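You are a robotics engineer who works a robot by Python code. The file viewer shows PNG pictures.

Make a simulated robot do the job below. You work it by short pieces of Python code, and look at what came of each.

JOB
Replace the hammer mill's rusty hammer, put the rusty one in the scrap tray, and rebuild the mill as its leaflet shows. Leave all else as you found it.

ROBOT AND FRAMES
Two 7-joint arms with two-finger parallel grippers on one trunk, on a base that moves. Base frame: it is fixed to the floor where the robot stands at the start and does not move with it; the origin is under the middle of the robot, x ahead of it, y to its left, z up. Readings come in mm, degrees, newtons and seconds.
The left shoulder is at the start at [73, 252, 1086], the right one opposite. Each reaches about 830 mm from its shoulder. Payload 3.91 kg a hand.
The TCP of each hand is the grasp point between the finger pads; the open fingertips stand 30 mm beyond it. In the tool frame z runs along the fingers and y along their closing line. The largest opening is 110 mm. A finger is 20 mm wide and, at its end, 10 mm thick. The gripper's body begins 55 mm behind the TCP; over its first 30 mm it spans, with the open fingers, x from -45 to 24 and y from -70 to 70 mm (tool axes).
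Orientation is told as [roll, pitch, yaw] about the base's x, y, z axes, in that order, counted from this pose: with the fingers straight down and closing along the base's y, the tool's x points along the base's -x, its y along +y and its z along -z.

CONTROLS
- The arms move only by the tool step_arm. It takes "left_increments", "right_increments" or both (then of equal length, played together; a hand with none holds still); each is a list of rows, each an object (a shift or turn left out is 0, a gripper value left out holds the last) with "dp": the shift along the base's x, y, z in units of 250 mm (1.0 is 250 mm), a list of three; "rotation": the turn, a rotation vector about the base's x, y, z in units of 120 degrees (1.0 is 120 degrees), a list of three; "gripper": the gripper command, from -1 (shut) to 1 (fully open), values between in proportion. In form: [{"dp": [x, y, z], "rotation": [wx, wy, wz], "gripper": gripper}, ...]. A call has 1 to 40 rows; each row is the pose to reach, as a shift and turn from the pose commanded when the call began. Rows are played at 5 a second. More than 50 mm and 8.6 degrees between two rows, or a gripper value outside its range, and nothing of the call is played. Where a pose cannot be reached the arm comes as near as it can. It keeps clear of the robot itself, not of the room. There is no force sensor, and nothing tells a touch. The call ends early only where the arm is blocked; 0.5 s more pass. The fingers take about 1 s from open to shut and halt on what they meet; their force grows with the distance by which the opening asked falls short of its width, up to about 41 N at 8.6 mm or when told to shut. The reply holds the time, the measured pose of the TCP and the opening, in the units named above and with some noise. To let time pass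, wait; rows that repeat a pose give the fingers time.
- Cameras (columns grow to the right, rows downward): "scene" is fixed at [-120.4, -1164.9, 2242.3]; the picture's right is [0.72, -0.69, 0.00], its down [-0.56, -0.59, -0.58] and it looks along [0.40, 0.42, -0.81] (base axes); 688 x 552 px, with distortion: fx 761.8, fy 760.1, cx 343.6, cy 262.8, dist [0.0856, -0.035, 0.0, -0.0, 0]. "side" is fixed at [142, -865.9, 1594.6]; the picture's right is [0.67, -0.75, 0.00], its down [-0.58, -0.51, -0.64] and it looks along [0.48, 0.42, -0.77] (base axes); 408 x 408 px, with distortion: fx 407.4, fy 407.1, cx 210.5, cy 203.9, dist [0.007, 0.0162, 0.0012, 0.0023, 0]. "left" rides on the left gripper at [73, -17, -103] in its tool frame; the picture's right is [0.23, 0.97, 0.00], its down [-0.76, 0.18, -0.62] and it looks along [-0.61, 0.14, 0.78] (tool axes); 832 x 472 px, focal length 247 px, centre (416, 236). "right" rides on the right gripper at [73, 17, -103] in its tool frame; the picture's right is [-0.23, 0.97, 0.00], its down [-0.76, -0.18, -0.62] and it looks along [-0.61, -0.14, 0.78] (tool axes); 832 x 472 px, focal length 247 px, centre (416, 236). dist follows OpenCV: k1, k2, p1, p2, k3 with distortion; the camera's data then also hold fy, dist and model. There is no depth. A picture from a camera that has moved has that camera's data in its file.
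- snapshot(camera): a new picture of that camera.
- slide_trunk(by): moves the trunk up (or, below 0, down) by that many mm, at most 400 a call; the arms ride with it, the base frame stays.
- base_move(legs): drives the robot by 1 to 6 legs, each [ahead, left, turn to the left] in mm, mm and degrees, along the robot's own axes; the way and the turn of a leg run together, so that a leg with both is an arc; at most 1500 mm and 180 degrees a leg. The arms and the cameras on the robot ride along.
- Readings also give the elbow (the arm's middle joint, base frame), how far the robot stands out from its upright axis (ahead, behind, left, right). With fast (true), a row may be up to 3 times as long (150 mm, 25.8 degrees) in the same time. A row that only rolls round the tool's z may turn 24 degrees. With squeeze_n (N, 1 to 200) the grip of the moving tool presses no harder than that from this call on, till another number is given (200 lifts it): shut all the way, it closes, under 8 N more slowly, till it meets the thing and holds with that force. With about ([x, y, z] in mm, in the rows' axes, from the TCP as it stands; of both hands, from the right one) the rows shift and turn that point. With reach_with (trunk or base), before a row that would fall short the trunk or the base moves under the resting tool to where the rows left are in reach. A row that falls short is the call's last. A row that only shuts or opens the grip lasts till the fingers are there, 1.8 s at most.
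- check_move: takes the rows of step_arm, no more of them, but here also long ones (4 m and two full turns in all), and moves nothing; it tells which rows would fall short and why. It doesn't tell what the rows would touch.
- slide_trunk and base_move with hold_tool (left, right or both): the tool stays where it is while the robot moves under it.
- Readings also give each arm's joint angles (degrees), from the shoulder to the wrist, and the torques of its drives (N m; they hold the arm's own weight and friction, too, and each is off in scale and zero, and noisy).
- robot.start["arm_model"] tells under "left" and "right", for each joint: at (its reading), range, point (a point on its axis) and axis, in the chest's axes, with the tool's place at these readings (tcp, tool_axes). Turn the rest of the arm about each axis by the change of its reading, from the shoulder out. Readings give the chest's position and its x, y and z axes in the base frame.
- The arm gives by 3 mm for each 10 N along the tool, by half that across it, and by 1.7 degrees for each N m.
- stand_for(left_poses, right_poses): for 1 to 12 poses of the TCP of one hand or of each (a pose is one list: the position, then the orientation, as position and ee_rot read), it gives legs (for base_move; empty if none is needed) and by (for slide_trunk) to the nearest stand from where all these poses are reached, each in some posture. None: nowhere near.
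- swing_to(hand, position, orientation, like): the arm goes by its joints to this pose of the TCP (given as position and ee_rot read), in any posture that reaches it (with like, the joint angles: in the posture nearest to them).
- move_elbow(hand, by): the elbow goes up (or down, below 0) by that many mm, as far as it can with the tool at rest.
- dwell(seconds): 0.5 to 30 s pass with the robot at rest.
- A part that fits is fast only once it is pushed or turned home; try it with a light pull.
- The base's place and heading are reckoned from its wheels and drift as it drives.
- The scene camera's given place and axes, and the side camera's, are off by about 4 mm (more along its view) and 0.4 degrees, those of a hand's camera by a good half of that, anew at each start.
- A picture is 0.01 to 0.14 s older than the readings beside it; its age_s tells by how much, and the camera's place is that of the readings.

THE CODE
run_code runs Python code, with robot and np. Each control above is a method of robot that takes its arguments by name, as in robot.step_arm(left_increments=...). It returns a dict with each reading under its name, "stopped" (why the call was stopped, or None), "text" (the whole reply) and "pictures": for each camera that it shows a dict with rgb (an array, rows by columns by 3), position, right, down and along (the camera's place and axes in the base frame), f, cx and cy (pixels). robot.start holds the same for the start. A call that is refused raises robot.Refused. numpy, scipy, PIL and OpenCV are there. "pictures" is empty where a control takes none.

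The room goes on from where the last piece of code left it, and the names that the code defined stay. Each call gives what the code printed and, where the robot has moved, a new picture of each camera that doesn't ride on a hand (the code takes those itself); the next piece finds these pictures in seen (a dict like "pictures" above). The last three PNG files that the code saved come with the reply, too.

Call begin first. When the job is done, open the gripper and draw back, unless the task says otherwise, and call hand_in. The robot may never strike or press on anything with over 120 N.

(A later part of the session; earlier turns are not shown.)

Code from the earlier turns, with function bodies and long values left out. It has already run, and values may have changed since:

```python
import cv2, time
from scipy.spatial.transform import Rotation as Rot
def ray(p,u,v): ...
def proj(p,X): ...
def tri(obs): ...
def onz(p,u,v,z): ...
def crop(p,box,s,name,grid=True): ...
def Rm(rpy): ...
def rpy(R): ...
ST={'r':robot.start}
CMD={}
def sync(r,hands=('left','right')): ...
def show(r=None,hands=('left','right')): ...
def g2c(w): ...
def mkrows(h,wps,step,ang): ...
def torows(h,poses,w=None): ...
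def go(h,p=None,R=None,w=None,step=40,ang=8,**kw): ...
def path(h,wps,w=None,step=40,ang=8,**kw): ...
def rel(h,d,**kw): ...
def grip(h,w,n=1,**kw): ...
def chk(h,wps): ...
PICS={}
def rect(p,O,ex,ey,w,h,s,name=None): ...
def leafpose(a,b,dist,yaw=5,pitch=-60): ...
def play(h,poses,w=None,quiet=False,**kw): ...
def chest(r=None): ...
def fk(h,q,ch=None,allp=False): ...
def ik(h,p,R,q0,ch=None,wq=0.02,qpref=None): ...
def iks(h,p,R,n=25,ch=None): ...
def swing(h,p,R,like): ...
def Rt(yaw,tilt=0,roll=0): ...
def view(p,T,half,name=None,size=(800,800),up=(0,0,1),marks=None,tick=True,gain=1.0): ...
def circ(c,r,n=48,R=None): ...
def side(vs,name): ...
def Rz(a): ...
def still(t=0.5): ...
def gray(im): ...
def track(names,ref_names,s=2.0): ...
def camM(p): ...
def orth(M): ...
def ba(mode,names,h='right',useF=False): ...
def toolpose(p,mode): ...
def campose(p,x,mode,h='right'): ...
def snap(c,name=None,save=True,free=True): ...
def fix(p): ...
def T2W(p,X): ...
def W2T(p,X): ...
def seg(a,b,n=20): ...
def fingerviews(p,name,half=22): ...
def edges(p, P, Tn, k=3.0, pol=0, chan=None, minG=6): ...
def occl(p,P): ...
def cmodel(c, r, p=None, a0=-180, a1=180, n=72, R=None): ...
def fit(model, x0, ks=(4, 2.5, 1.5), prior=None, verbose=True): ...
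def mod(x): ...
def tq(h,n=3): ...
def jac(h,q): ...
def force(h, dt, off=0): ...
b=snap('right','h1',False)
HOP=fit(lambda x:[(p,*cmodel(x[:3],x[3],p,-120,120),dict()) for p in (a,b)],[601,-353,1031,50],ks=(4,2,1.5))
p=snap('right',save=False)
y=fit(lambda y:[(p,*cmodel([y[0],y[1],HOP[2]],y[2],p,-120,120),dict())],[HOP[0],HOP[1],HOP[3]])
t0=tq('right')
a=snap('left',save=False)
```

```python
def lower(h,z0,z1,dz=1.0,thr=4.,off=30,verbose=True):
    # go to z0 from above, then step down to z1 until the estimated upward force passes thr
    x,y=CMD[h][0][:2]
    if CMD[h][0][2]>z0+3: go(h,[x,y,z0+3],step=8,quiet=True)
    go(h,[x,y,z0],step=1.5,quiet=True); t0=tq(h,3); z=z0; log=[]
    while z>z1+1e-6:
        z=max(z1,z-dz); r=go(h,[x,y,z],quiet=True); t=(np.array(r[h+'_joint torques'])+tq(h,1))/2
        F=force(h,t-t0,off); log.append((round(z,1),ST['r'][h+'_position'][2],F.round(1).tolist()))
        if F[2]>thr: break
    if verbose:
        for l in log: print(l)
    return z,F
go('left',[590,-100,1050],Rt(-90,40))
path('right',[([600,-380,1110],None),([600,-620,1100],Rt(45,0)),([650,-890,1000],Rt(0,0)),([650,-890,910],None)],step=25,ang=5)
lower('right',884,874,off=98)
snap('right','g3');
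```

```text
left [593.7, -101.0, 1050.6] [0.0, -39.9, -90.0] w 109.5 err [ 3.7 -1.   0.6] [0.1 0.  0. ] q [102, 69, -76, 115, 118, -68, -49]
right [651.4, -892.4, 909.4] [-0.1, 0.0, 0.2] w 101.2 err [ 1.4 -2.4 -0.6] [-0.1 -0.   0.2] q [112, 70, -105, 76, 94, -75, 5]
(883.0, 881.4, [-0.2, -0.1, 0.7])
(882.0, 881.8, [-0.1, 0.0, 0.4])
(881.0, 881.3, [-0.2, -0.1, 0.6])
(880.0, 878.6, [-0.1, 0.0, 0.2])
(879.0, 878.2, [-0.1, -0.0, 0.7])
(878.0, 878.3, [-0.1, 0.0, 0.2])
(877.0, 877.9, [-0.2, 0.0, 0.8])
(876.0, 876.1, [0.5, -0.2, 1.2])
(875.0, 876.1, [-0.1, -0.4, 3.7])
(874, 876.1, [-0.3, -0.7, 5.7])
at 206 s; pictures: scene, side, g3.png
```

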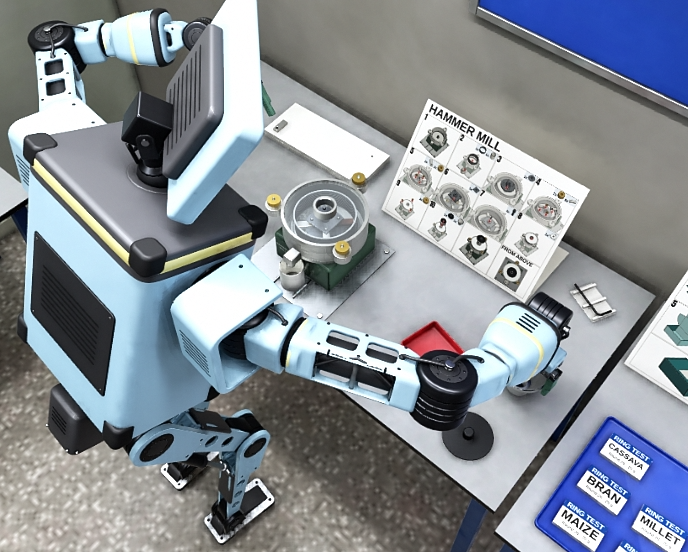

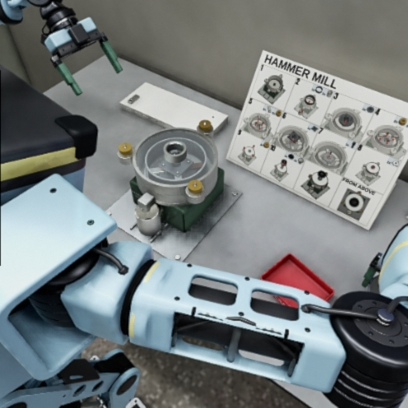

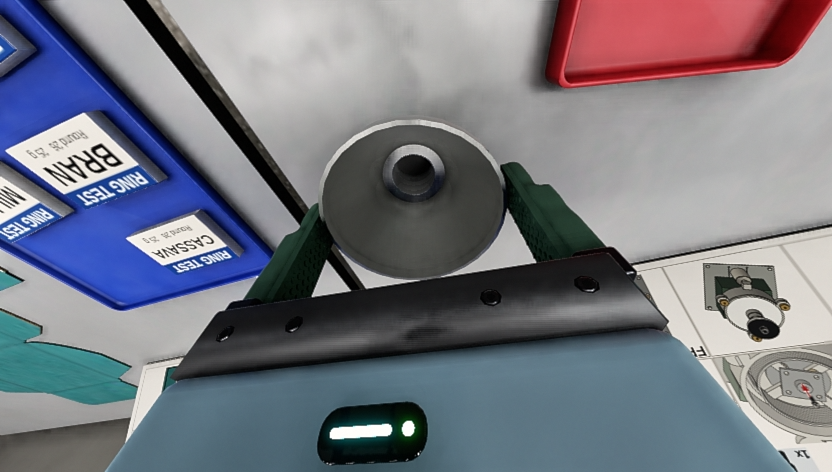

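```python
go('right',[650,-890,876]); grip('right',110)
go('right',[650,-890,940],step=8); still(); snap('right','hoppark',False)
go('right',[720,-890,980],Rt(0,15)); 
go('right',[820,-880,930],Rt(0,35)); still(); a=snap('right','key0')
go('right',[800,-930,950],Rt(10,35)); still(); b=snap('right','key1',False)
go('right',[700,-800,1050],Rt(0,10))
side([view(p,[930,-870,800],80,size=(650,650)) for p in(a,b)],'a.png')
```

```text
right [652.7, -890.7, 876.1] [-0.1, 0.0, 0.2] w 101.2 err [ 2.7 -0.7  0.1] [-0.1 -0.   0.2] q [110, 68, -109, 74, 95, -70, 5]
right [652.6, -890.7, 876.2] [-0.1, 0.0, 0.2] w 109.9 err [ 2.6 -0.7  0.2] [-0.1 -0.   0.2] q [110, 68, -109, 74, 95, -70, 5]
right [652.4, -890.3, 939.0] [-0.1, 0.0, 0.2] w 109.9 err [ 2.4 -0.3 -1. ] [-0.1 -0.   0.2] q [116, 71, -105, 78, 94, -80, 6]
right [721.7, -890.5, 981.3] [0.1, -14.7, 0.1] w 109.9 err [ 1.7 -0.5  1.3] [0.1 0.3 0.1] q [115, 67, -100, 71, 92, -70, 4]
right [819.4, -881.0, 932.0] [0.1, -34.6, 0.2] w 109.9 err [-0.6 -1.   2. ] [0.1 0.4 0.3] q [105, 58, -98, 58, 94, -42, 0]
right [800.4, -929.5, 949.9] [-0.1, -35.3, 10.4] w 109.9 err [ 0.4  0.5 -0.1] [-0.  -0.3  0.3] q [102, 60, -89, 48, 108, -49, -29]
right [701.1, -800.7, 1049.9] [-0.2, -10.4, 0.0] w 109.9 err [ 1.1 -0.7 -0.1] [-0.2 -0.4 -0. ] q [128, 66, -102, 87, 92, -83, 21]
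at 214 s; pictures: scene, side, key0.png, a.png
```

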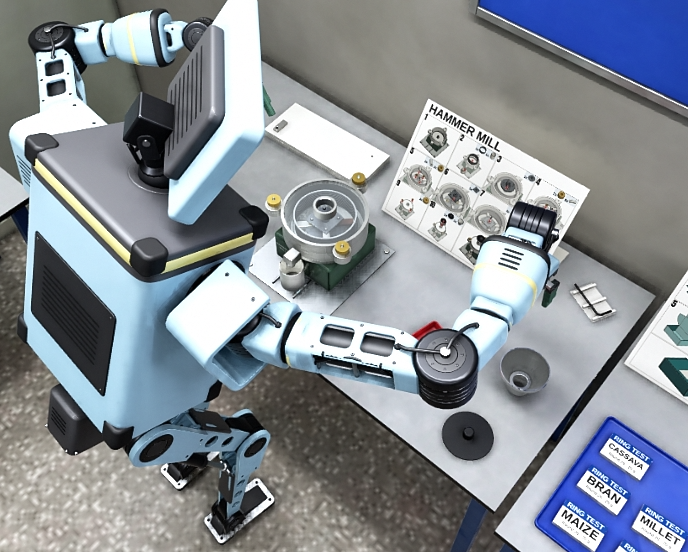

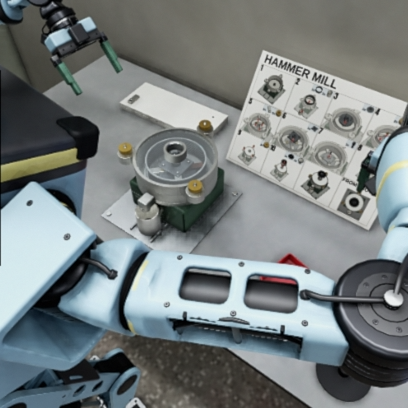

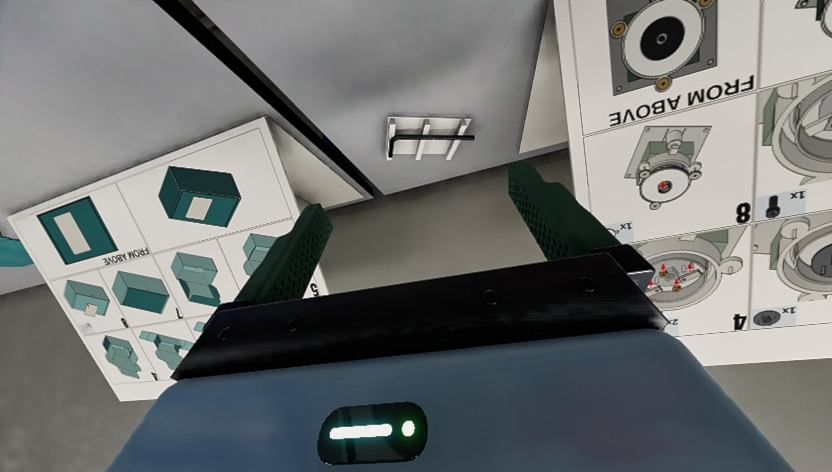

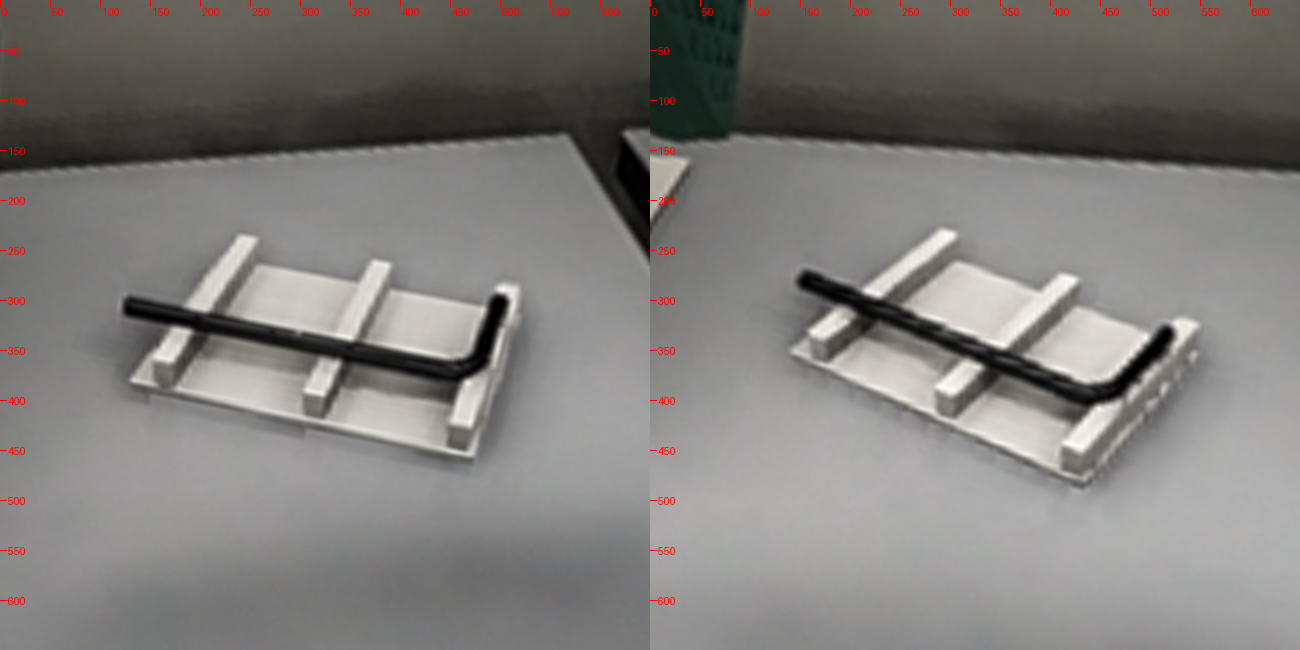

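```python
NUT={'R':np.array([553,-458.5,947.]),'B':np.array([717,-341,947.]),'L':np.array([532,-258.5,947.])}
go('left',[590,-20,1080],Rt(-90,30))
NP={}
go('right',[600,-600,1050],Rt(40,0))
for k,yaws in(('R',(40,160)),('B',(160,40)),('L',(40,160))):
    go('right',[NUT[k][0],NUT[k][1],1010],Rt(yaws[0],0),step=30); still(); a=snap('right',save=False)
    go('right',None,Rt(yaws[1],0),ang=22,quiet=True); still(); b=snap('right',save=False); NP[k]=[a,b]
YB=(1,1,-2)
for k in NUT:
    x=fit(lambda x:[(p,*cmodel(x[:3],x[3],p,-100,100,40),dict(chan=YB,pol=-1)) for p in NP[k]],[*NUT[k],16],ks=(5,3,1.5)); NUT[k]=x[:3]; rn=x[3]
    side([view(p,x[:3],30,size=(400,400),marks=[circ(x[:3],rn,24),circ(x[:3]-[0,0,12],rn,24)]) for p in NP[k]],f'n{k}.png')
```

```text
left [593.7, -20.1, 1079.6] [-0.2, -30.0, -89.9] w 109.5 err [ 3.7 -0.1 -0.4] [-0.   0.2 -0. ] q [109, 74, -75, 110, 117, -83, -52]
right [599.7, -602.7, 1049.2] [-0.4, 0.1, 40.0] w 109.9 err [-0.3 -2.7 -0.8] [-0.4 -0.2  0. ] q [129, 56, -100, 116, 100, -90, 18]
right [554.9, -457.7, 1011.8] [-0.4, 0.0, 39.9] w 109.9 err [1.9 0.8 1.8] [-0.3 -0.3 -0.1] q [124, 36, -100, 122, 96, -83, 44]
right [718.0, -340.7, 1010.1] [0.2, -0.3, 160.0] w 109.9 err [1.  0.3 0.1] [-0.1  0.4  0. ] q [116, 7, -94, 68, 96, -88, -99]
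right [533.2, -258.3, 1010.4] [-0.2, 0.1, 40.0] w 109.9 err [1.2 0.2 0.4] [-0.2 -0.1  0. ] q [123, 1, -97, 99, 100, -82, 57]
[ 552.94 -458.63  951.44   14.73] [(40, 0.19), (40, 0.22)]
[ 716.07 -340.85  949.24   14.97] [(26, 0.15), (40, 0.16)]
[ 531.95 -259.24  952.3    13.98] [(37, 0.15), (27, 0.23)]
at 230 s; pictures: scene, side, nR.png, nB.png, nL.png
```

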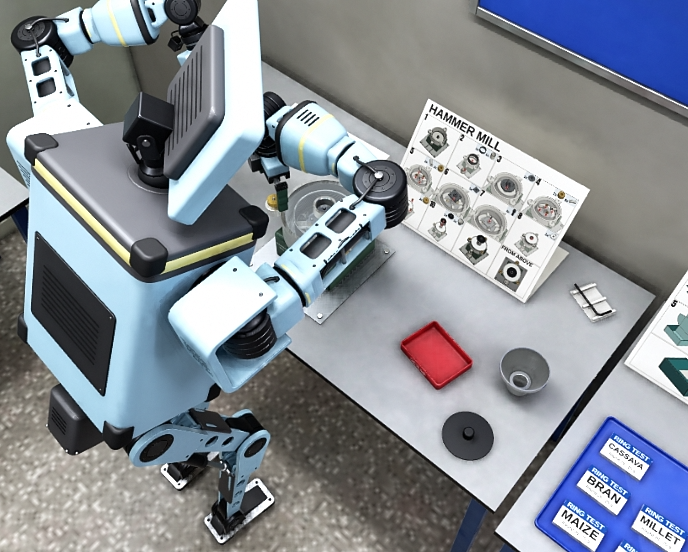

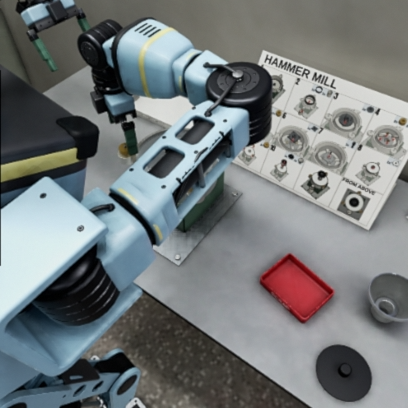

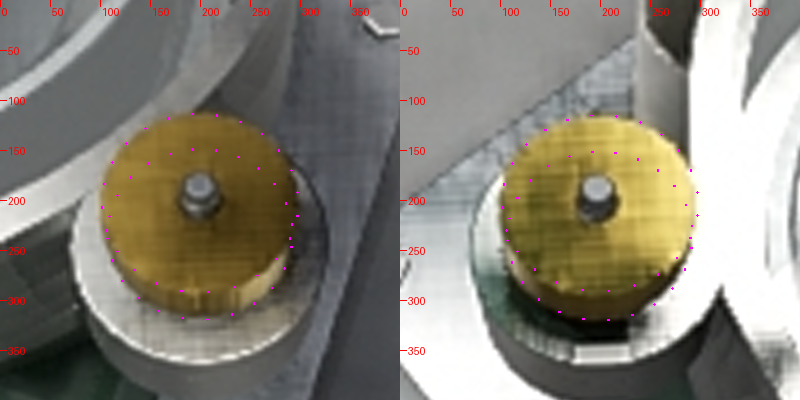

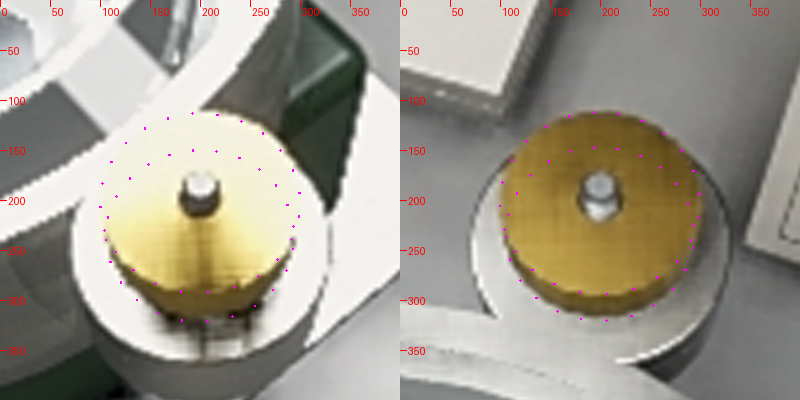

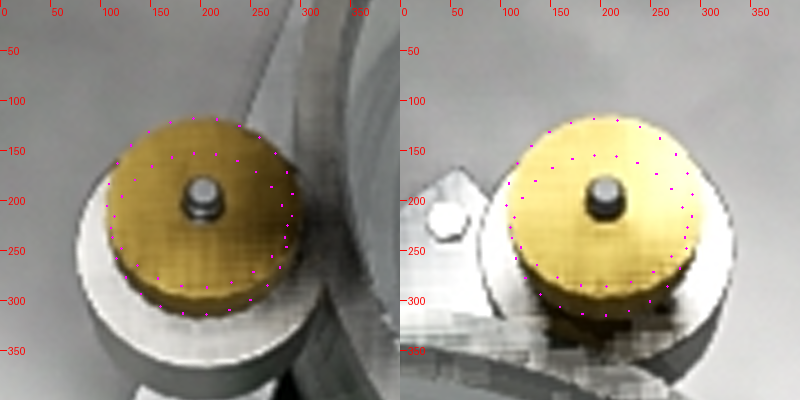

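```python
def studs(x): return {k:np.array([x[0]+x[2]*np.cos(np.radians(x[3]+a)),x[1]+x[2]*np.sin(np.radians(x[3]+a))]) for k,a in(('B',0),('L',120),('R',240))}
x=fit(lambda x:[(p,*cmodel([*studs(x)[k],x[4]],x[5],p,-100,100,40),dict(chan=(0,0,1),pol=1)) for k in NP for p in NP[k]],[600.3,-353,116,6,949,15],ks=(3,2,1.5))
print(studs(x)); SX=x
for k in NP:
    for p in NP[k]: 
        y=fit(lambda y:[(p,*cmodel([y[0],y[1],x[4]],x[5],p,-110,110,40),dict(chan=(0,0,1),pol=1))],studs(x)[k],ks=(2,1.5),verbose=False); print(k,(y-studs(x)[k]).round(2))
go('right',[553,-458.6,1010],Rt(40,0),step=30)
go('left',[535,-135,985],Rt(-90,55)); still(); a=snap('left','s0',False)
c=studs(x)['L']
view(a,[*c,940],35,'a.png',marks=[circ([*c,x[4]],15,24),circ([*c,x[4]-10],15,24),circ([*c,x[4]-10],20,24),[*c,x[4]+5]],gain=1.3);
```

```text
[ 600.52 -352.86  115.95    5.87  949.99   14.89] [(36, 0.63), (30, 0.65), (6, 0.76), (37, 0.21), (38, 0.52), (35, 0.14)]
{'B': array([ 715.86614103, -341.00045773]), 'L': array([ 532.58392882, -258.89499099]), 'R': array([ 553.11961494, -458.67477619])}
R [0.32 0.53]
R [-0.05 -0.68]
B [ 1.11 -0.35]
B [0.05 0.18]
L [-0.17 -0.64]
L [0.15 0.03]
right [555.6, -461.1, 1010.6] [0.0, -0.1, 39.8] w 109.9 err [ 2.6 -2.5  0.6] [ 0.1 -0.1 -0.2] q [124, 36, -99, 121, 97, -83, 44]
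left [535.7, -136.6, 984.5] [0.2, -54.8, -89.9] w 109.5 err [ 0.7 -1.6 -0.5] [ 0.2 -0.1  0.3] q [92, 76, -84, 125, 125, -45, -63]
at 236 s; pictures: scene, side, a.png
```

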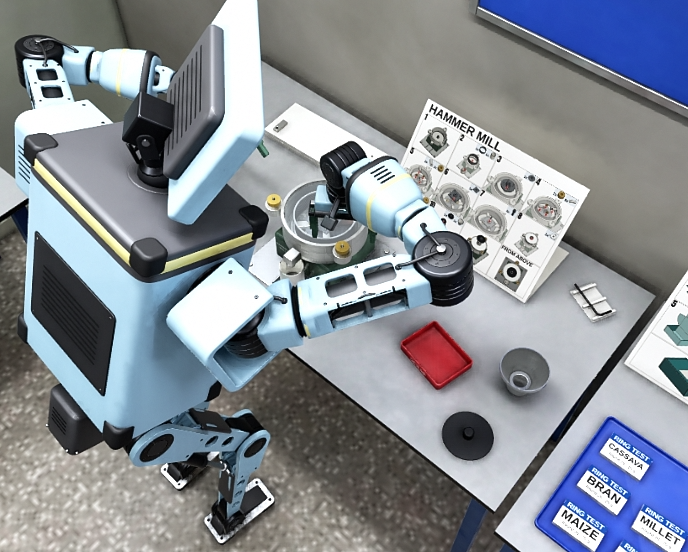

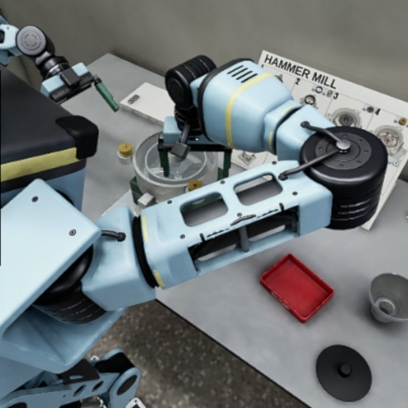

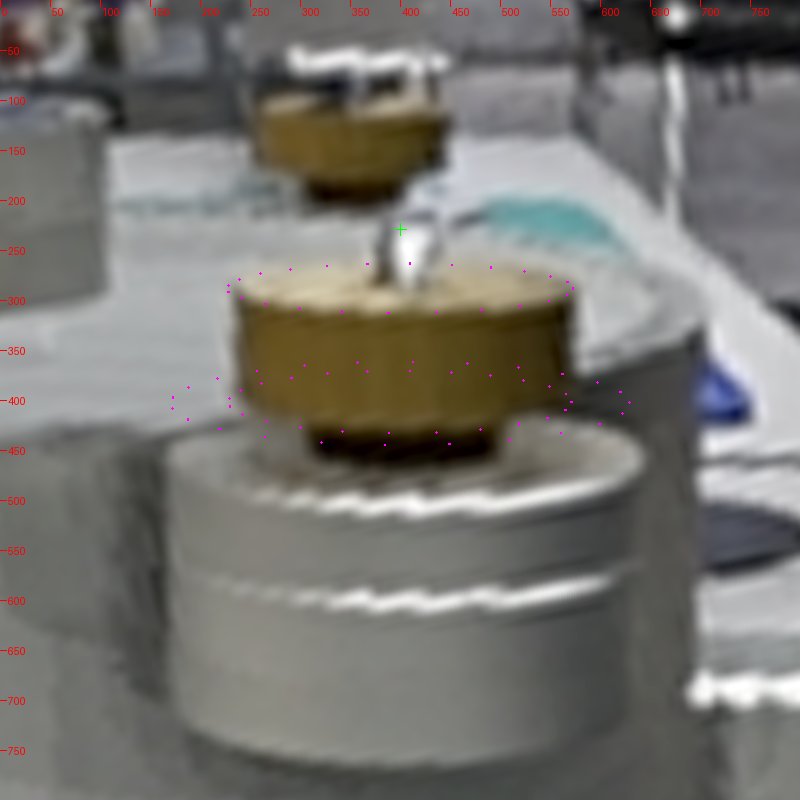

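```python
STUD=studs(SX)
go('left',[590,-60,1060],Rt(-90,40))
def tooloff(h,n=1):
    p=snap(h,save=False); return p['t']-CMD[h][0],p
go('right',None,Rt(-75,0),ang=22,w=44)
c=STUD['R']
go('right',[c[0]-1.5,c[1]+1,985],step=10); still(); d,p=tooloff('right'); print(d.round(1))
y=fit(lambda y:[(p,*cmodel([y[0],y[1],950],15,p,-110,110,40),dict(chan=(0,0,1),pol=1))],c,ks=(3,2,1.5)); print('nut - tool',(y-p['t'][:2]).round(1))
go('right',[c[0]-1.5,c[1]+1,968.5],step=5)
grip('right',0,squeeze_n=200)
t0=tq('right'); snap('right','g3')
for yaw in(-70,-65,-60,-50,-40,-20,0):
    r=go('right',None,Rt(yaw,0),ang=5,quiet=True); t=tq('right',1); print(yaw,r['right_ee_rot'],r['right_position'],r['right_width'],(t-t0).round(2))
```

```text
left [590.4, -60.0, 1061.4] [-0.3, -40.3, -90.0] w 109.5 err [0.4 0.  1.4] [-0.3  0.2 -0.2] q [104, 74, -76, 113, 123, -72, -55]
right [554.9, -458.7, 1010.8] [-0.1, -0.1, -75.0] w 68.1 err [ 1.9 -0.1  0.8] [-0.1  0.1 -0. ] q [127, 35, -104, 121, 99, -80, 158]
right [551.7, -458.5, 984.2] [-0.2, -0.1, -75.0] w 44.0 err [ 0.1 -0.8 -0.8] [-0.1  0.2 -0. ] q [125, 35, -106, 122, 95, -77, 160]
[ 0.6 -0.   0. ]
[ 552.59 -458.81] [(40, 0.12)]
nut - tool [ 0.4 -1.1]
right [553.8, -458.2, 968.8] [-0.2, 0.0, -75.2] w 44.0 err [ 2.2 -0.5  0.3] [-0.1  0.2 -0.2] q [123, 34, -108, 121, 93, -76, 160]
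right [552.6, -456.8, 969.4] [-0.2, 0.1, -75.1] w 28.3 err [1.  0.9 0.9] [ 0.   0.2 -0.1] q [123, 34, -108, 121, 93, -76, 160]
-70 [-0.5, -0.1, -70.4] [552.6, -456.8, 969.5] 28.2 [ 0.42  0.44  0.04 -0.22 -0.48  0.06 -0.09]
-65 [-0.3, 0.2, -65.6] [552.6, -456.9, 969.5] 28.3 [ 0.5  -0.44  0.1  -0.65 -0.26 -0.08 -0.15]
-60 [-0.2, -0.1, -60.2] [552.5, -456.8, 969.5] 28.3 [ 0.61  0.04  0.46  0.71  0.25 -0.13  0.04]
-50 [-0.2, 0.0, -50.3] [552.4, -456.9, 969.5] 28.3 [ 0.81  0.9   0.63 -0.2  -0.11 -0.12 -0.09]
-40 [-0.2, 0.1, -40.1] [552.3, -457.0, 969.5] 28.3 [ 0.66 -0.07  1.02  0.31  0.03  0.21  0.01]
-20 [-0.1, 0.2, -19.9] [552.3, -457.2, 969.6] 28.3 [ 1.27  0.69  0.75 -0.42 -0.31 -0.02 -0.04]
0 [-0.1, 0.4, 0.1] [552.1, -458.5, 969.9] 28.3 [ 0.8   0.83  0.98 -0.39 -0.28 -0.03 -0.08]
at 253 s; pictures: scene, side, g3.png
```

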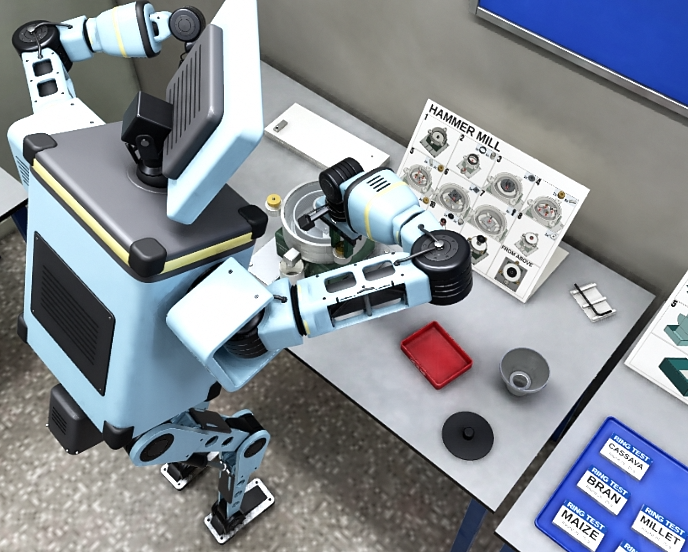

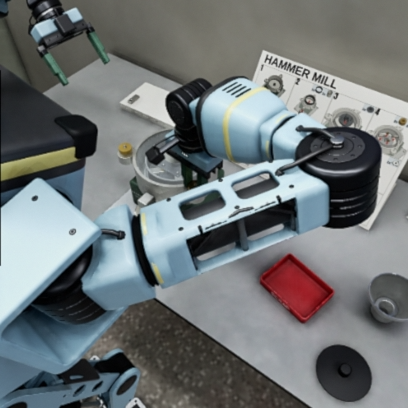

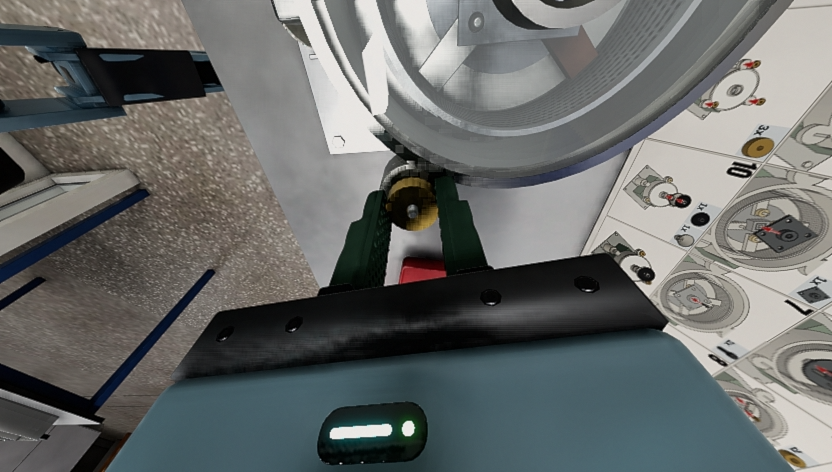

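```python
def nutview(p,c,z,half=28,size=400,mk=True):
    return view(p,[*c,z],half,size=(size,size),marks=[circ([*c,z],15,24)] if mk else None,gain=1.3)
a=PICS['g3']
for yaw in(60,120,180,245):
    r=go('right',CMD['right'][0]+[0,0,0.3],Rt(yaw,0),ang=12,quiet=True); t=tq('right',1); print(yaw,r['right_ee_rot'],r['right_position'],r['right_width'],force('right',t-t0).round(1),(t-t0)[6].round(2))
b=snap('right',save=False)
grip('right',40)
go('right',None,Rt(-75,0),ang=23); still(); c2=snap('right',save=False)
go('left',[560,-215,1010],Rt(-90,55)); still(); s=snap('left',save=False)
side([nutview(p,c,950) for p in(a,b,c2)],'a.png'); view(s,[*c,945],35,'b.png',marks=[circ([*c,950],15,24),circ([*c,935.3],21,24)],size=(600,600));
```

```text
60 [0.1, 0.3, 60.1] [552.3, -458.9, 970.1] 28.3 [-0.1 -1.1 -2.4] 0.06
120 [0.2, 0.2, 120.0] [554.2, -459.6, 969.0] 28.3 [ 1.9 -2.8 -2.5] -0.05
180 [0.0, 0.0, -179.8] [554.5, -459.1, 969.2] 28.3 [ 5.3 -1.  -6. ] 0.01
245 [0.2, -0.1, -115.0] [552.7, -458.2, 969.7] 28.3 [ 2.6  0.9 -2.7] 0.07
right [552.2, -458.0, 968.8] [0.1, -0.1, -115.1] w 40.0 err [ 0.6 -0.3 -0.9] [-0.1 -0.  -0.1] q [120, 36, -104, 122, 91, -79, -160]
NOTE ['right hand out of reach, approached as far as the arm can: row 1 (row 1: joint 7 at its end (1 is at the shoulder); short by 0.0 mm and 8.0 degrees)']
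STOPPED/SHORT None [ 2.  -0.6  1.1]
right [553.6, -458.3, 970.8] [0.1, 0.0, -102.4] w 40.0 [120, 36, -103, 122, 91, -80, -172]
Traceback (most recent call last):
  File "code43", line 9, in <module>
    go('right',None,Rt(-75,0),ang=23); still(); c2=snap('right',save=False)
    ~~^^^^^^^^^^^^^^^^^^^^^^^^^^^^^^^
  File "code4", line 54, in go
    def go(h,p=None,R=None,w=None,step=40,ang=8,**kw): return play(h,mkrows(h,[(p,R)],step,ang),w,**kw)
                                                              ~~~~^^^^^^^^^^^^^^^^^^^^^^^^^^^^^^^^^^^^^
  File "code10", line 19, in play
    raise RuntimeError('move did not complete')
RuntimeError: move did not complete
at 262 s; pictures: scene, side
```

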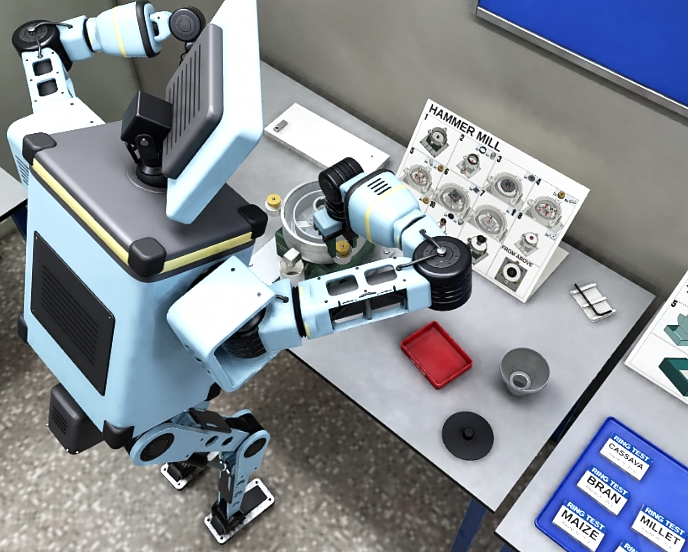

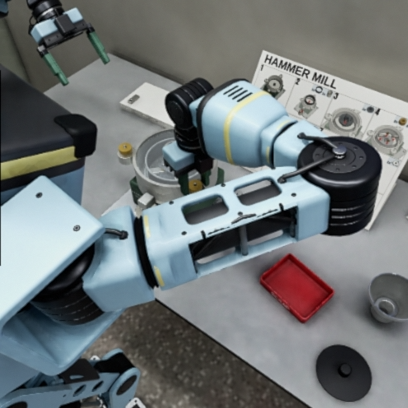

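```python
def spin(h,dyaw,dz=0.,ang=20,w=None,**kw):
    p,R=CMD[h]; n=int(max(1,np.ceil(abs(dyaw)/ang-1e-6)))
    ps=[(p+np.array([0,0,dz*i/n]),R@Rz(-dyaw*i/n)) for i in range(1,n+1)]
    return play(h,ps,w,**kw)
def q7(h): return ST['r'][h+'_joint angles'][6]
go('right',None,Rt(-105,0))
spin('right',-330); still(); c2=snap('right',save=False)
go('left',[560,-215,1010],Rt(-90,55)); still(); s=snap('left',save=False)
side([nutview(p,c,950) for p in(a,b,c2)],'a.png'); view(s,[*c,945],35,'b.png',marks=[circ([*c,950],15,24),circ([*c,935.3],21,24)],size=(600,600));
```

```text
right [553.7, -458.2, 970.7] [-0.1, 0.0, -105.0] w 40.0 err [ 0.1  0.1 -0.1] [0.  0.1 0. ] q [120, 35, -103, 122, 91, -80, -170]
right [553.0, -456.6, 970.5] [-0.1, -0.1, -75.2] w 40.0 err [-0.6  1.7 -0.3] [-0.1  0.1 -0.2] q [122, 35, -105, 121, 92, -78, 160]
left [560.6, -216.9, 1011.4] [0.2, -55.0, -90.2] w 109.5 err [ 0.6 -1.9  1.4] [-0.  -0.1 -0. ] q [94, 61, -81, 124, 114, -43, -44]
at 270 s; pictures: scene, side, a.png, b.png
```

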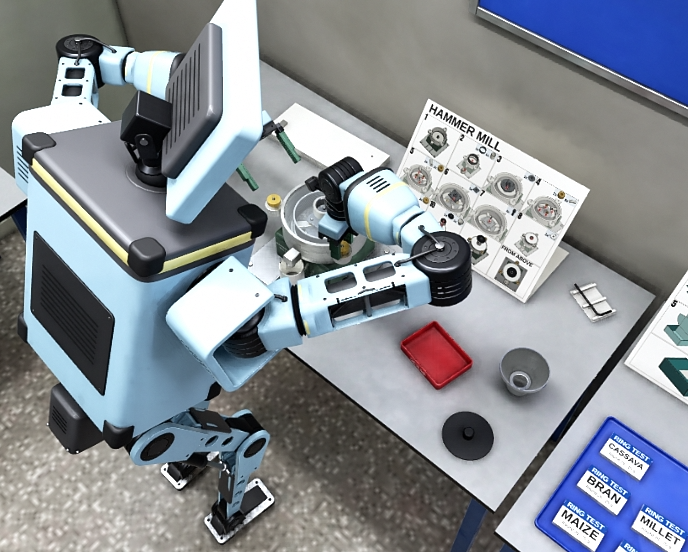

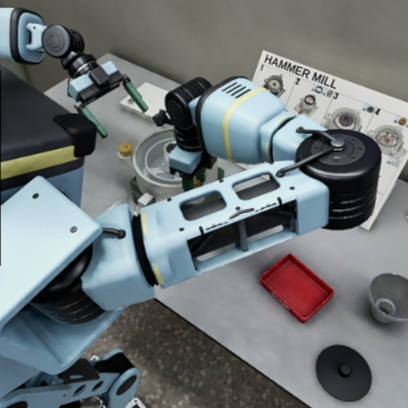

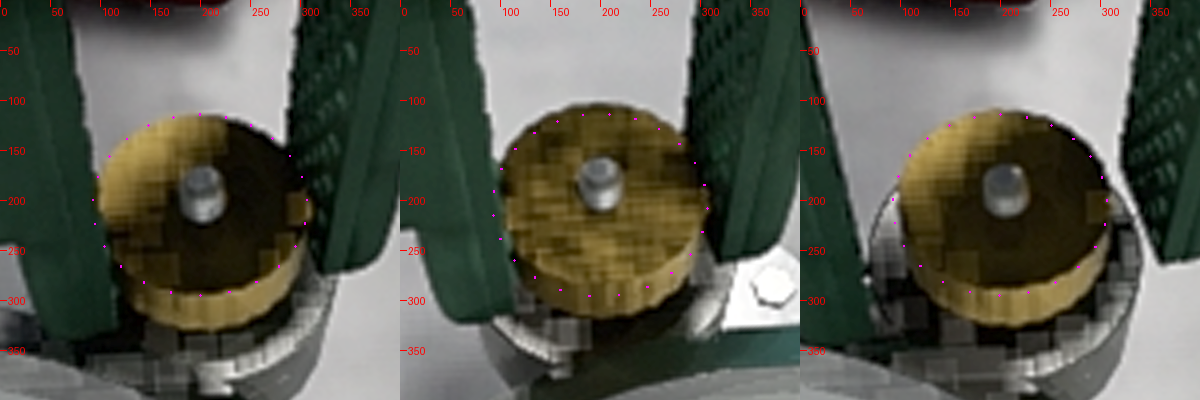

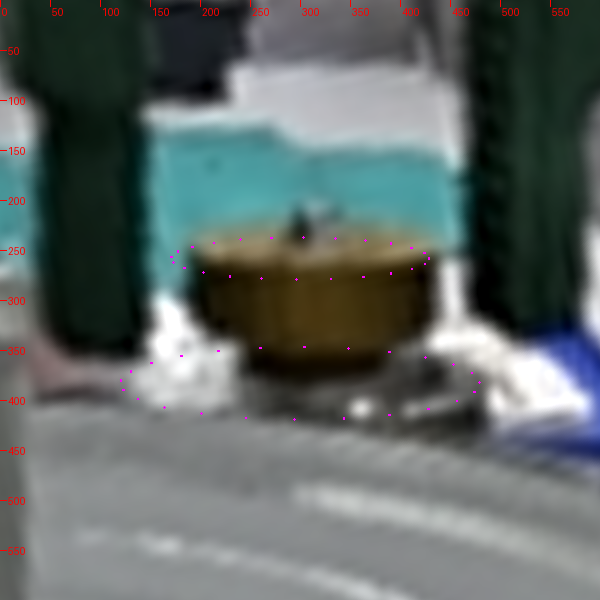

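```python
def stroke(h,dyaw,dz,wopen=38,verbose=True,back=True):
    r0=grip(h,0,quiet=True); w0=r0[h+'_width']; z0=r0[h+'_position'][2]; t0=np.array(r0[h+'_joint torques'])
    r1=spin(h,dyaw,dz,quiet=True); t1=np.array(r1[h+'_joint torques'])
    if verbose: print('cmdz',CMD[h][0][2].round(1),'z',z0,r1[h+'_position'],'w',w0,r1[h+'_width'],'F',force(h,t1-t0).round(1),'q7',q7(h))
    if back:
        grip(h,wopen,quiet=True); spin(h,-dyaw,0,ang=23.5,quiet=True)
    return r1
rel('right',[0,0,-1])
for i in range(4): stroke('right',325,0.9)
s=snap('left',save=False); view(s,[*c,945],35,'b.png',marks=[circ([*c,950],15,24),circ([*c,955],15,24),circ([*c,935.3],21,24)],size=(600,600),gain=1.4);
```

```text
right [552.3, -458.7, 969.2] [-0.1, -0.1, -74.8] w 40.0 err [-1.3 -0.4 -0.6] [-0.1  0.1  0.2] q [121, 35, -105, 121, 92, -78, 160]
cmdz 970.7 z 969.2 [553.3, -457.4, 970.4] w 28.7 28.7 F [2.1 0.8 0.2] q7 -164.9
cmdz 971.6 z 968.9 [553.1, -459.0, 970.8] w 28.9 28.9 F [-2.5 -1.4 -5.9] q7 -164.7
cmdz 972.5 z 970.3 [552.9, -458.0, 971.0] w 28.8 28.8 F [ 2.  -2.5  0.1] q7 -164.9
cmdz 973.4 z 971.9 [552.1, -457.7, 973.5] w 28.6 28.6 F [ 1.4 -0.2  2.7] q7 -165.5
at 310 s; pictures: scene, side, b.png
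```

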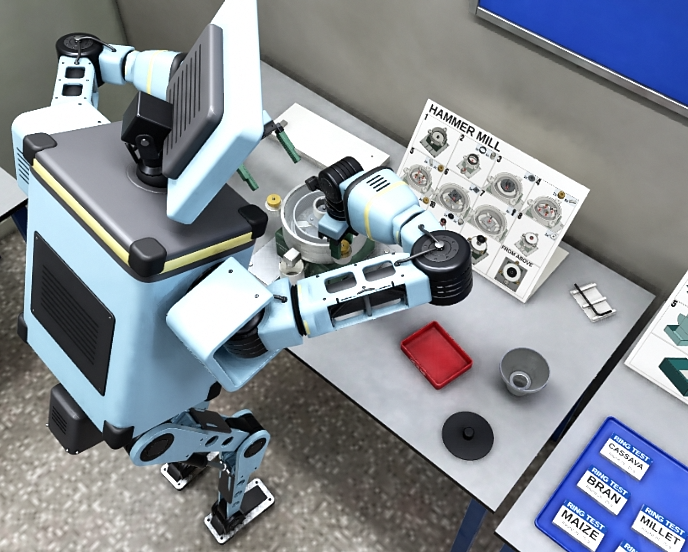

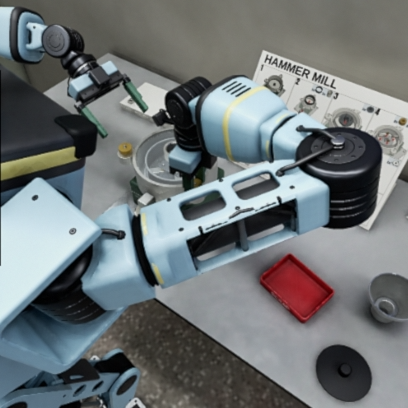

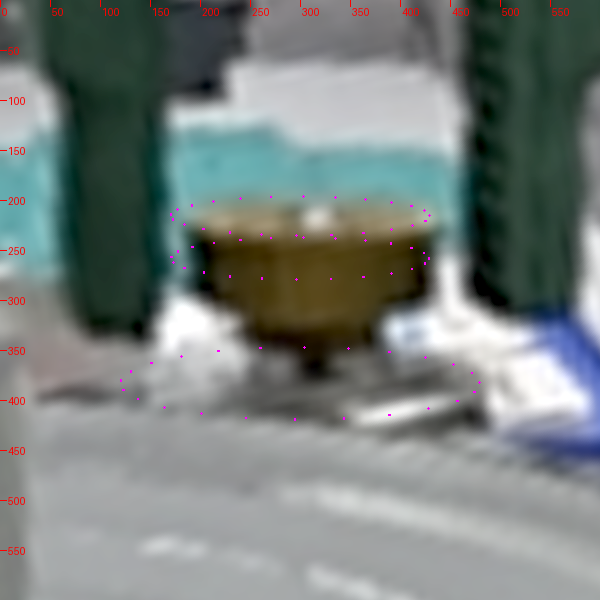

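```python
def pull(h,d=4.):
    t0=tq(h,1); z0=ST['r'][h+'_position'][2]
    go(h,CMD[h][0]+[0,0,d],step=2,quiet=True); t1=tq(h,1); z1=ST['r'][h+'_position'][2]
    F=force(h,t1-t0); return round(z1-z0,1),round(F[2],1)
def unscrew(h,n,dyaw=325,pitch=1.,every=2):
    for i in range(n):
        stroke(h,dyaw,dyaw/360*pitch,back=False,verbose=False)
        if (i+1)%every==0:
            dz,F=pull(h); print(i,'cmdz',(CMD[h][0][2]-4).round(1),'pull',dz,F,'w',ST['r'][h+'_width'],'q7',q7(h))
            if dz>2.4 and F>-5: print('FREE?'); return True
            go(h,CMD[h][0]-[0,0,4],step=2,quiet=True)
        grip(h,38,quiet=True); spin(h,-dyaw,0,ang=23.5,quiet=True)
    return False
t=time.time(); free=unscrew('right',8); print(time.time()-t)
s=snap('left',save=False); view(s,[*c,950],35,'b.png',marks=[circ([*c,962],15,24),circ([*c,935.3],21,24)],size=(600,600),gain=1.4);
```

```text
1 cmdz 975.2 pull 2.8 0.4 w 28.5 q7 -164.9
FREE?
18.134278297424316
at 326 s; pictures: scene, side, b.png
```

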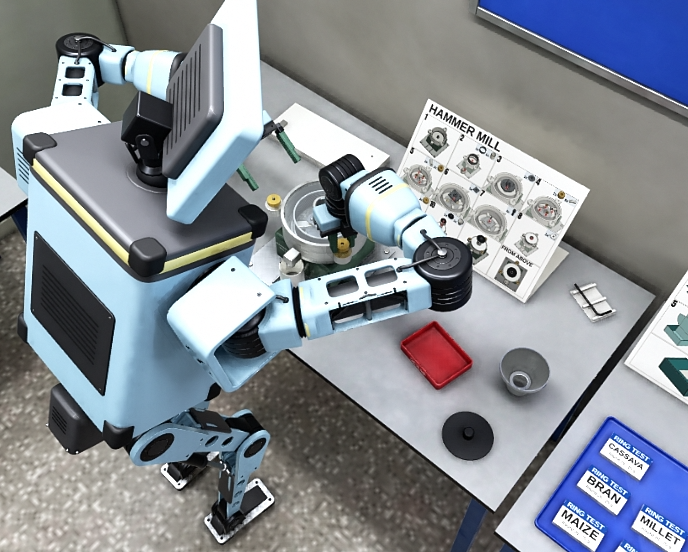

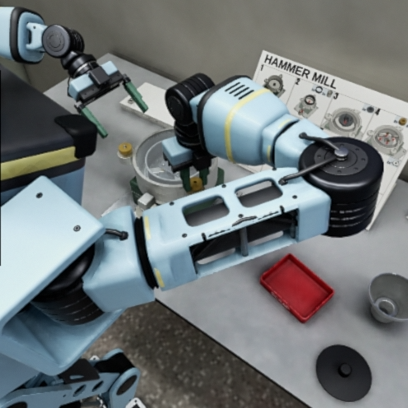

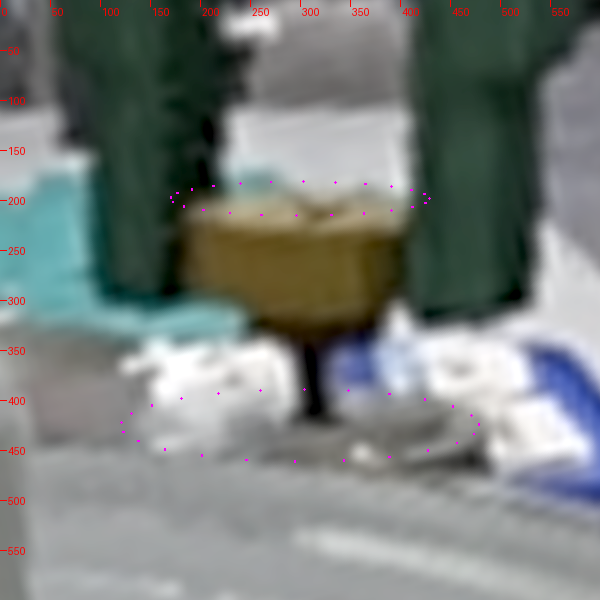

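```python
for i in range(4):
    dz,F=pull('right',4); print(dz,F,ST['r']['right_width'])
    if F<-7: break
s=snap('left',save=False); view(s,[*c,955],35,'b.png',marks=[circ([*c,935.3],21,24)],size=(600,600),gain=1.4);
p=snap('right',save=False); nutview(p,c,CMD['right'][0][2]-19)['img'].save('a.png')
```

```text
4.2 0.4 28.5
3.9 0.5 28.5
5.0 0.3 28.5
3.8 0.1 28.5
at 333 s; pictures: scene, side, b.png, a.png
```

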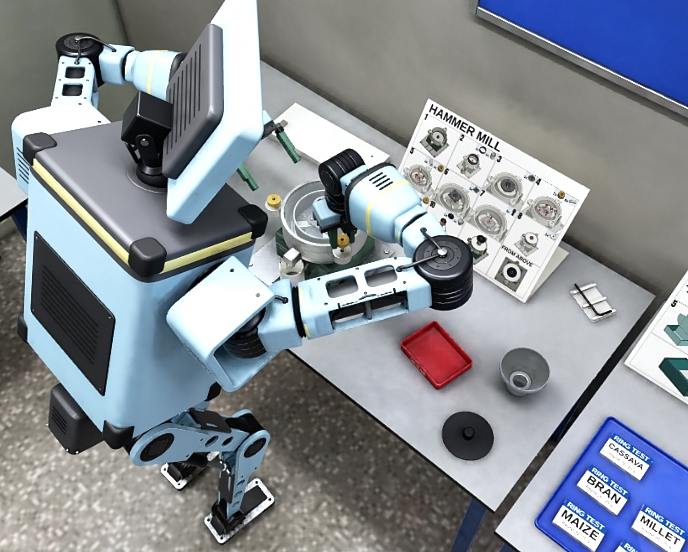

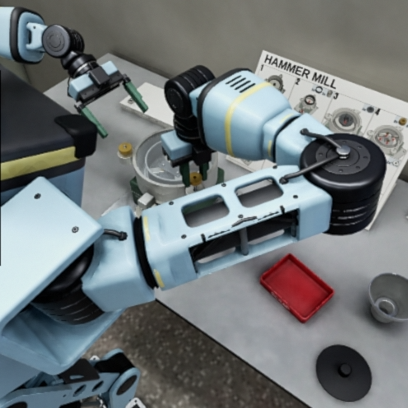

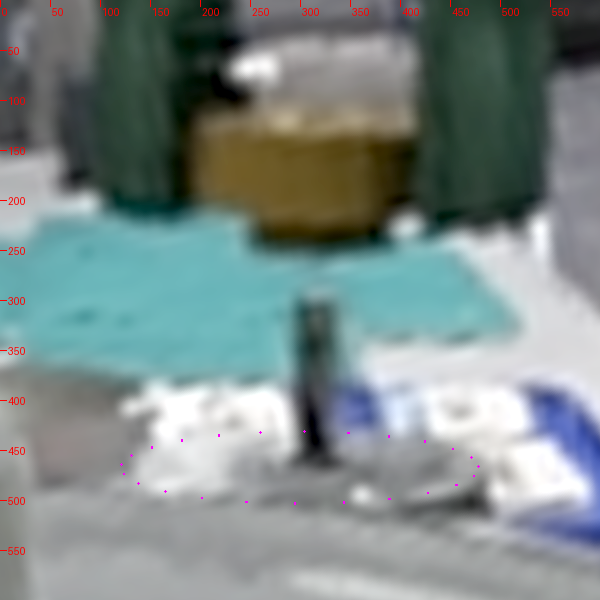

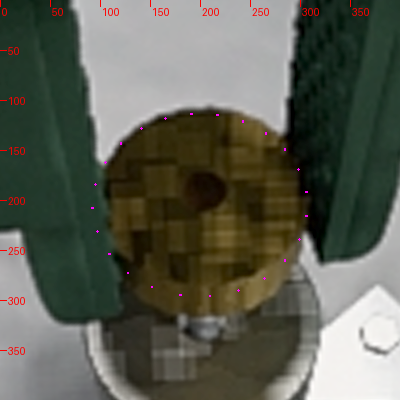

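```python
PARK={}
def yawof(h): return rpy(CMD[h][1])[2]
def setdown(h,xy,zc,R,off=33,wopen=44,up=60,via=None):
    z=CMD[h][0][2]
    path(h,(via or [])+[([xy[0],xy[1],max(z-100,zc+70)],R),([xy[0],xy[1],zc+12],None)],step=30,quiet=True)
    zz,F=lower(h,zc+3,zc-5,off=off,thr=3,verbose=False); print('contact',zz,F.round(1))
    go(h,[xy[0],xy[1],zz+1.2],quiet=True); grip(h,wopen,quiet=True); pose=(CMD[h][0].copy(),CMD[h][1].copy())
    rel(h,[0,0,up],step=15,quiet=True); return pose
go('left',[590,-60,1060],Rt(-90,40),quiet=True)
rel('right',[0,0,25],quiet=True); spin('right',-250)
PARK['R']=setdown('right',(710,-690),814,Rt(0,0),via=[([640,-620,1010],Rt(0,0))]); snap('right','g3');
```

```text
right [552.5, -458.0, 1018.7] [-0.2, 0.0, 0.1] w 28.5 err [-1.1  0.3 -1.5] [-0.2 -0.   0.1] q [136, 33, -112, 122, 104, -73, 82]
contact 812.0 [0.7 0.8 5.4]
at 353 s; pictures: scene, side, g3.png
```

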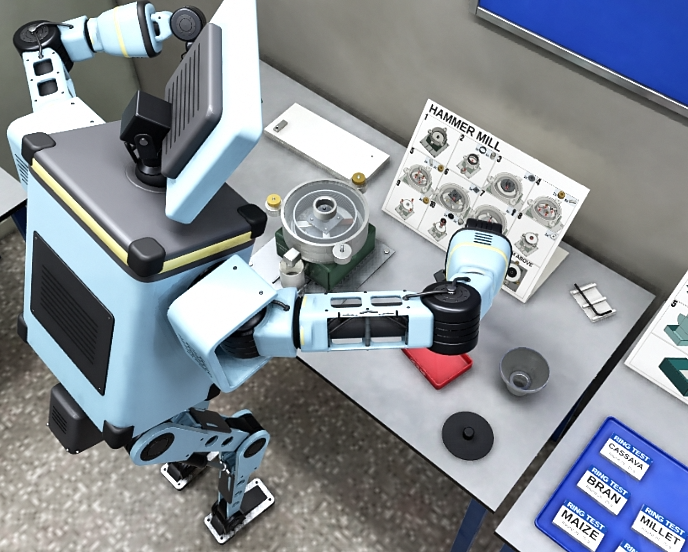

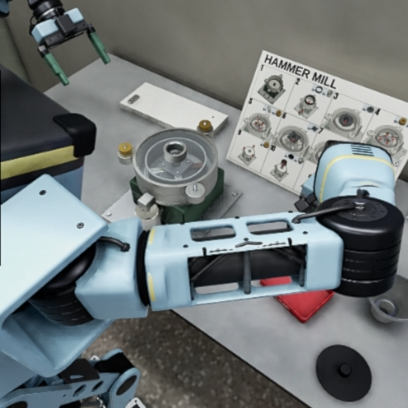

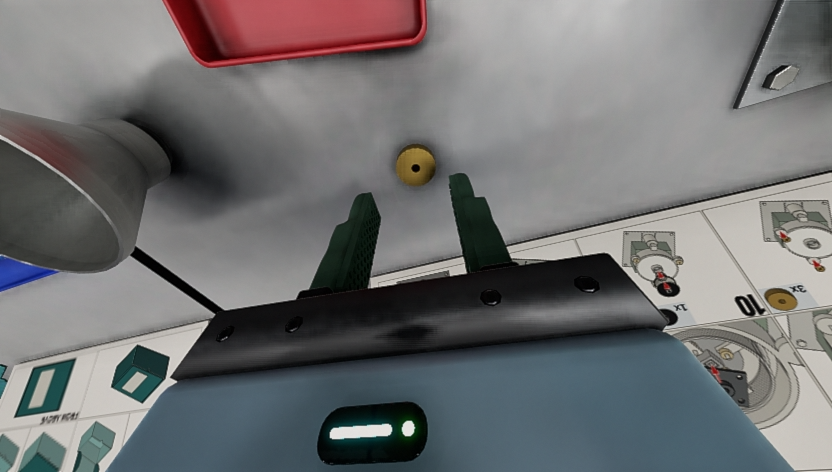

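```python
def center_on_nut(h,c,ztop,n=2,verbose=True):
    for i in range(n):
        still(); p=snap(h,save=False)
        y=fit(lambda y:[(p,*cmodel([y[0],y[1],ztop],15,p,-110,110,40),dict(chan=(0,0,1),pol=1))],c,ks=(4,2.5,1.5),verbose=False)
        e=y-p['t'][:2]
        if verbose: print('nut at',y.round(1),'rel tool',e.round(1),'tz-cmd',(p['t'][2]-CMD[h][0][2]).round(1))
        if np.linalg.norm(e)<0.6: break
        if np.linalg.norm(e)<4: rel(h,[e[0]*.8,e[1]*.8,0],quiet=True)
    return p
def nut_off(h,k,sg=1):
    c=STUD[k]
    go(h,[c[0],c[1],1005],None,w=44,step=30,quiet=True)
    spin(h,sg*(q7(h)-162*sg),ang=23,quiet=True); print('q7',q7(h))
    go(h,[c[0],c[1],982],step=10,quiet=True)
    center_on_nut(h,c,950)
    rel(h,[0,0,968.7-CMD[h][0][2]],step=5)
    for i in range(4): stroke(h,324,0.9)
    free=unscrew(h,4,324,every=1)
    if free:
        for i in range(5):
            dz,F=pull(h,4); print(dz,F,ST['r'][h+'_width'])
            if F<-7: return False
    return free
path('right',[([690,-640,1010],None),([716,-341,1010],Rt(20,0))],quiet=True)
print(nut_off('right','B')); snap('right','g3');
```

```text
q7 158.8
nut at [ 715.9 -340.7] rel tool [-0.5  1.5] tz-cmd -1.2
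nut at [ 715.5 -341.6] rel tool [ 0.2 -1. ] tz-cmd -1.4
right [714.9, -342.0, 967.8] [-0.3, -0.1, -102.1] w 44.5 err [-0.7 -1.4 -0.9] [-0.   0.3 -0. ] q [127, 2, -122, 69, 118, -69, 159]
cmdz 969.6 z 967.8 [714.7, -341.5, 967.7] w 28.5 28.1 F [ 0.5 -4.7 -2.2] q7 -159.9
cmdz 970.5 z 969.1 [715.8, -340.2, 969.8] w 28.4 28.3 F [ 6.1 -1.7 -1.9] q7 -160.2
cmdz 971.4 z 969.5 [716.5, -341.6, 970.1] w 28.9 28.9 F [ 3.1 -0.  -4. ] q7 -160.2
cmdz 972.3 z 972.1 [714.5, -342.0, 972.3] w 28.8 28.8 F [-0.2 -3.5  0.8] q7 -160.0
0 cmdz 973.2 pull 2.7 -0.3 w 28.8 q7 -159.9
FREE?
5.7 0.7 28.8
2.4 -0.1 28.8
6.0 0.6 28.8
3.6 -0.1 28.8
3.4 0.3 28.8
True
at 416 s; pictures: scene, side, g3.png
```

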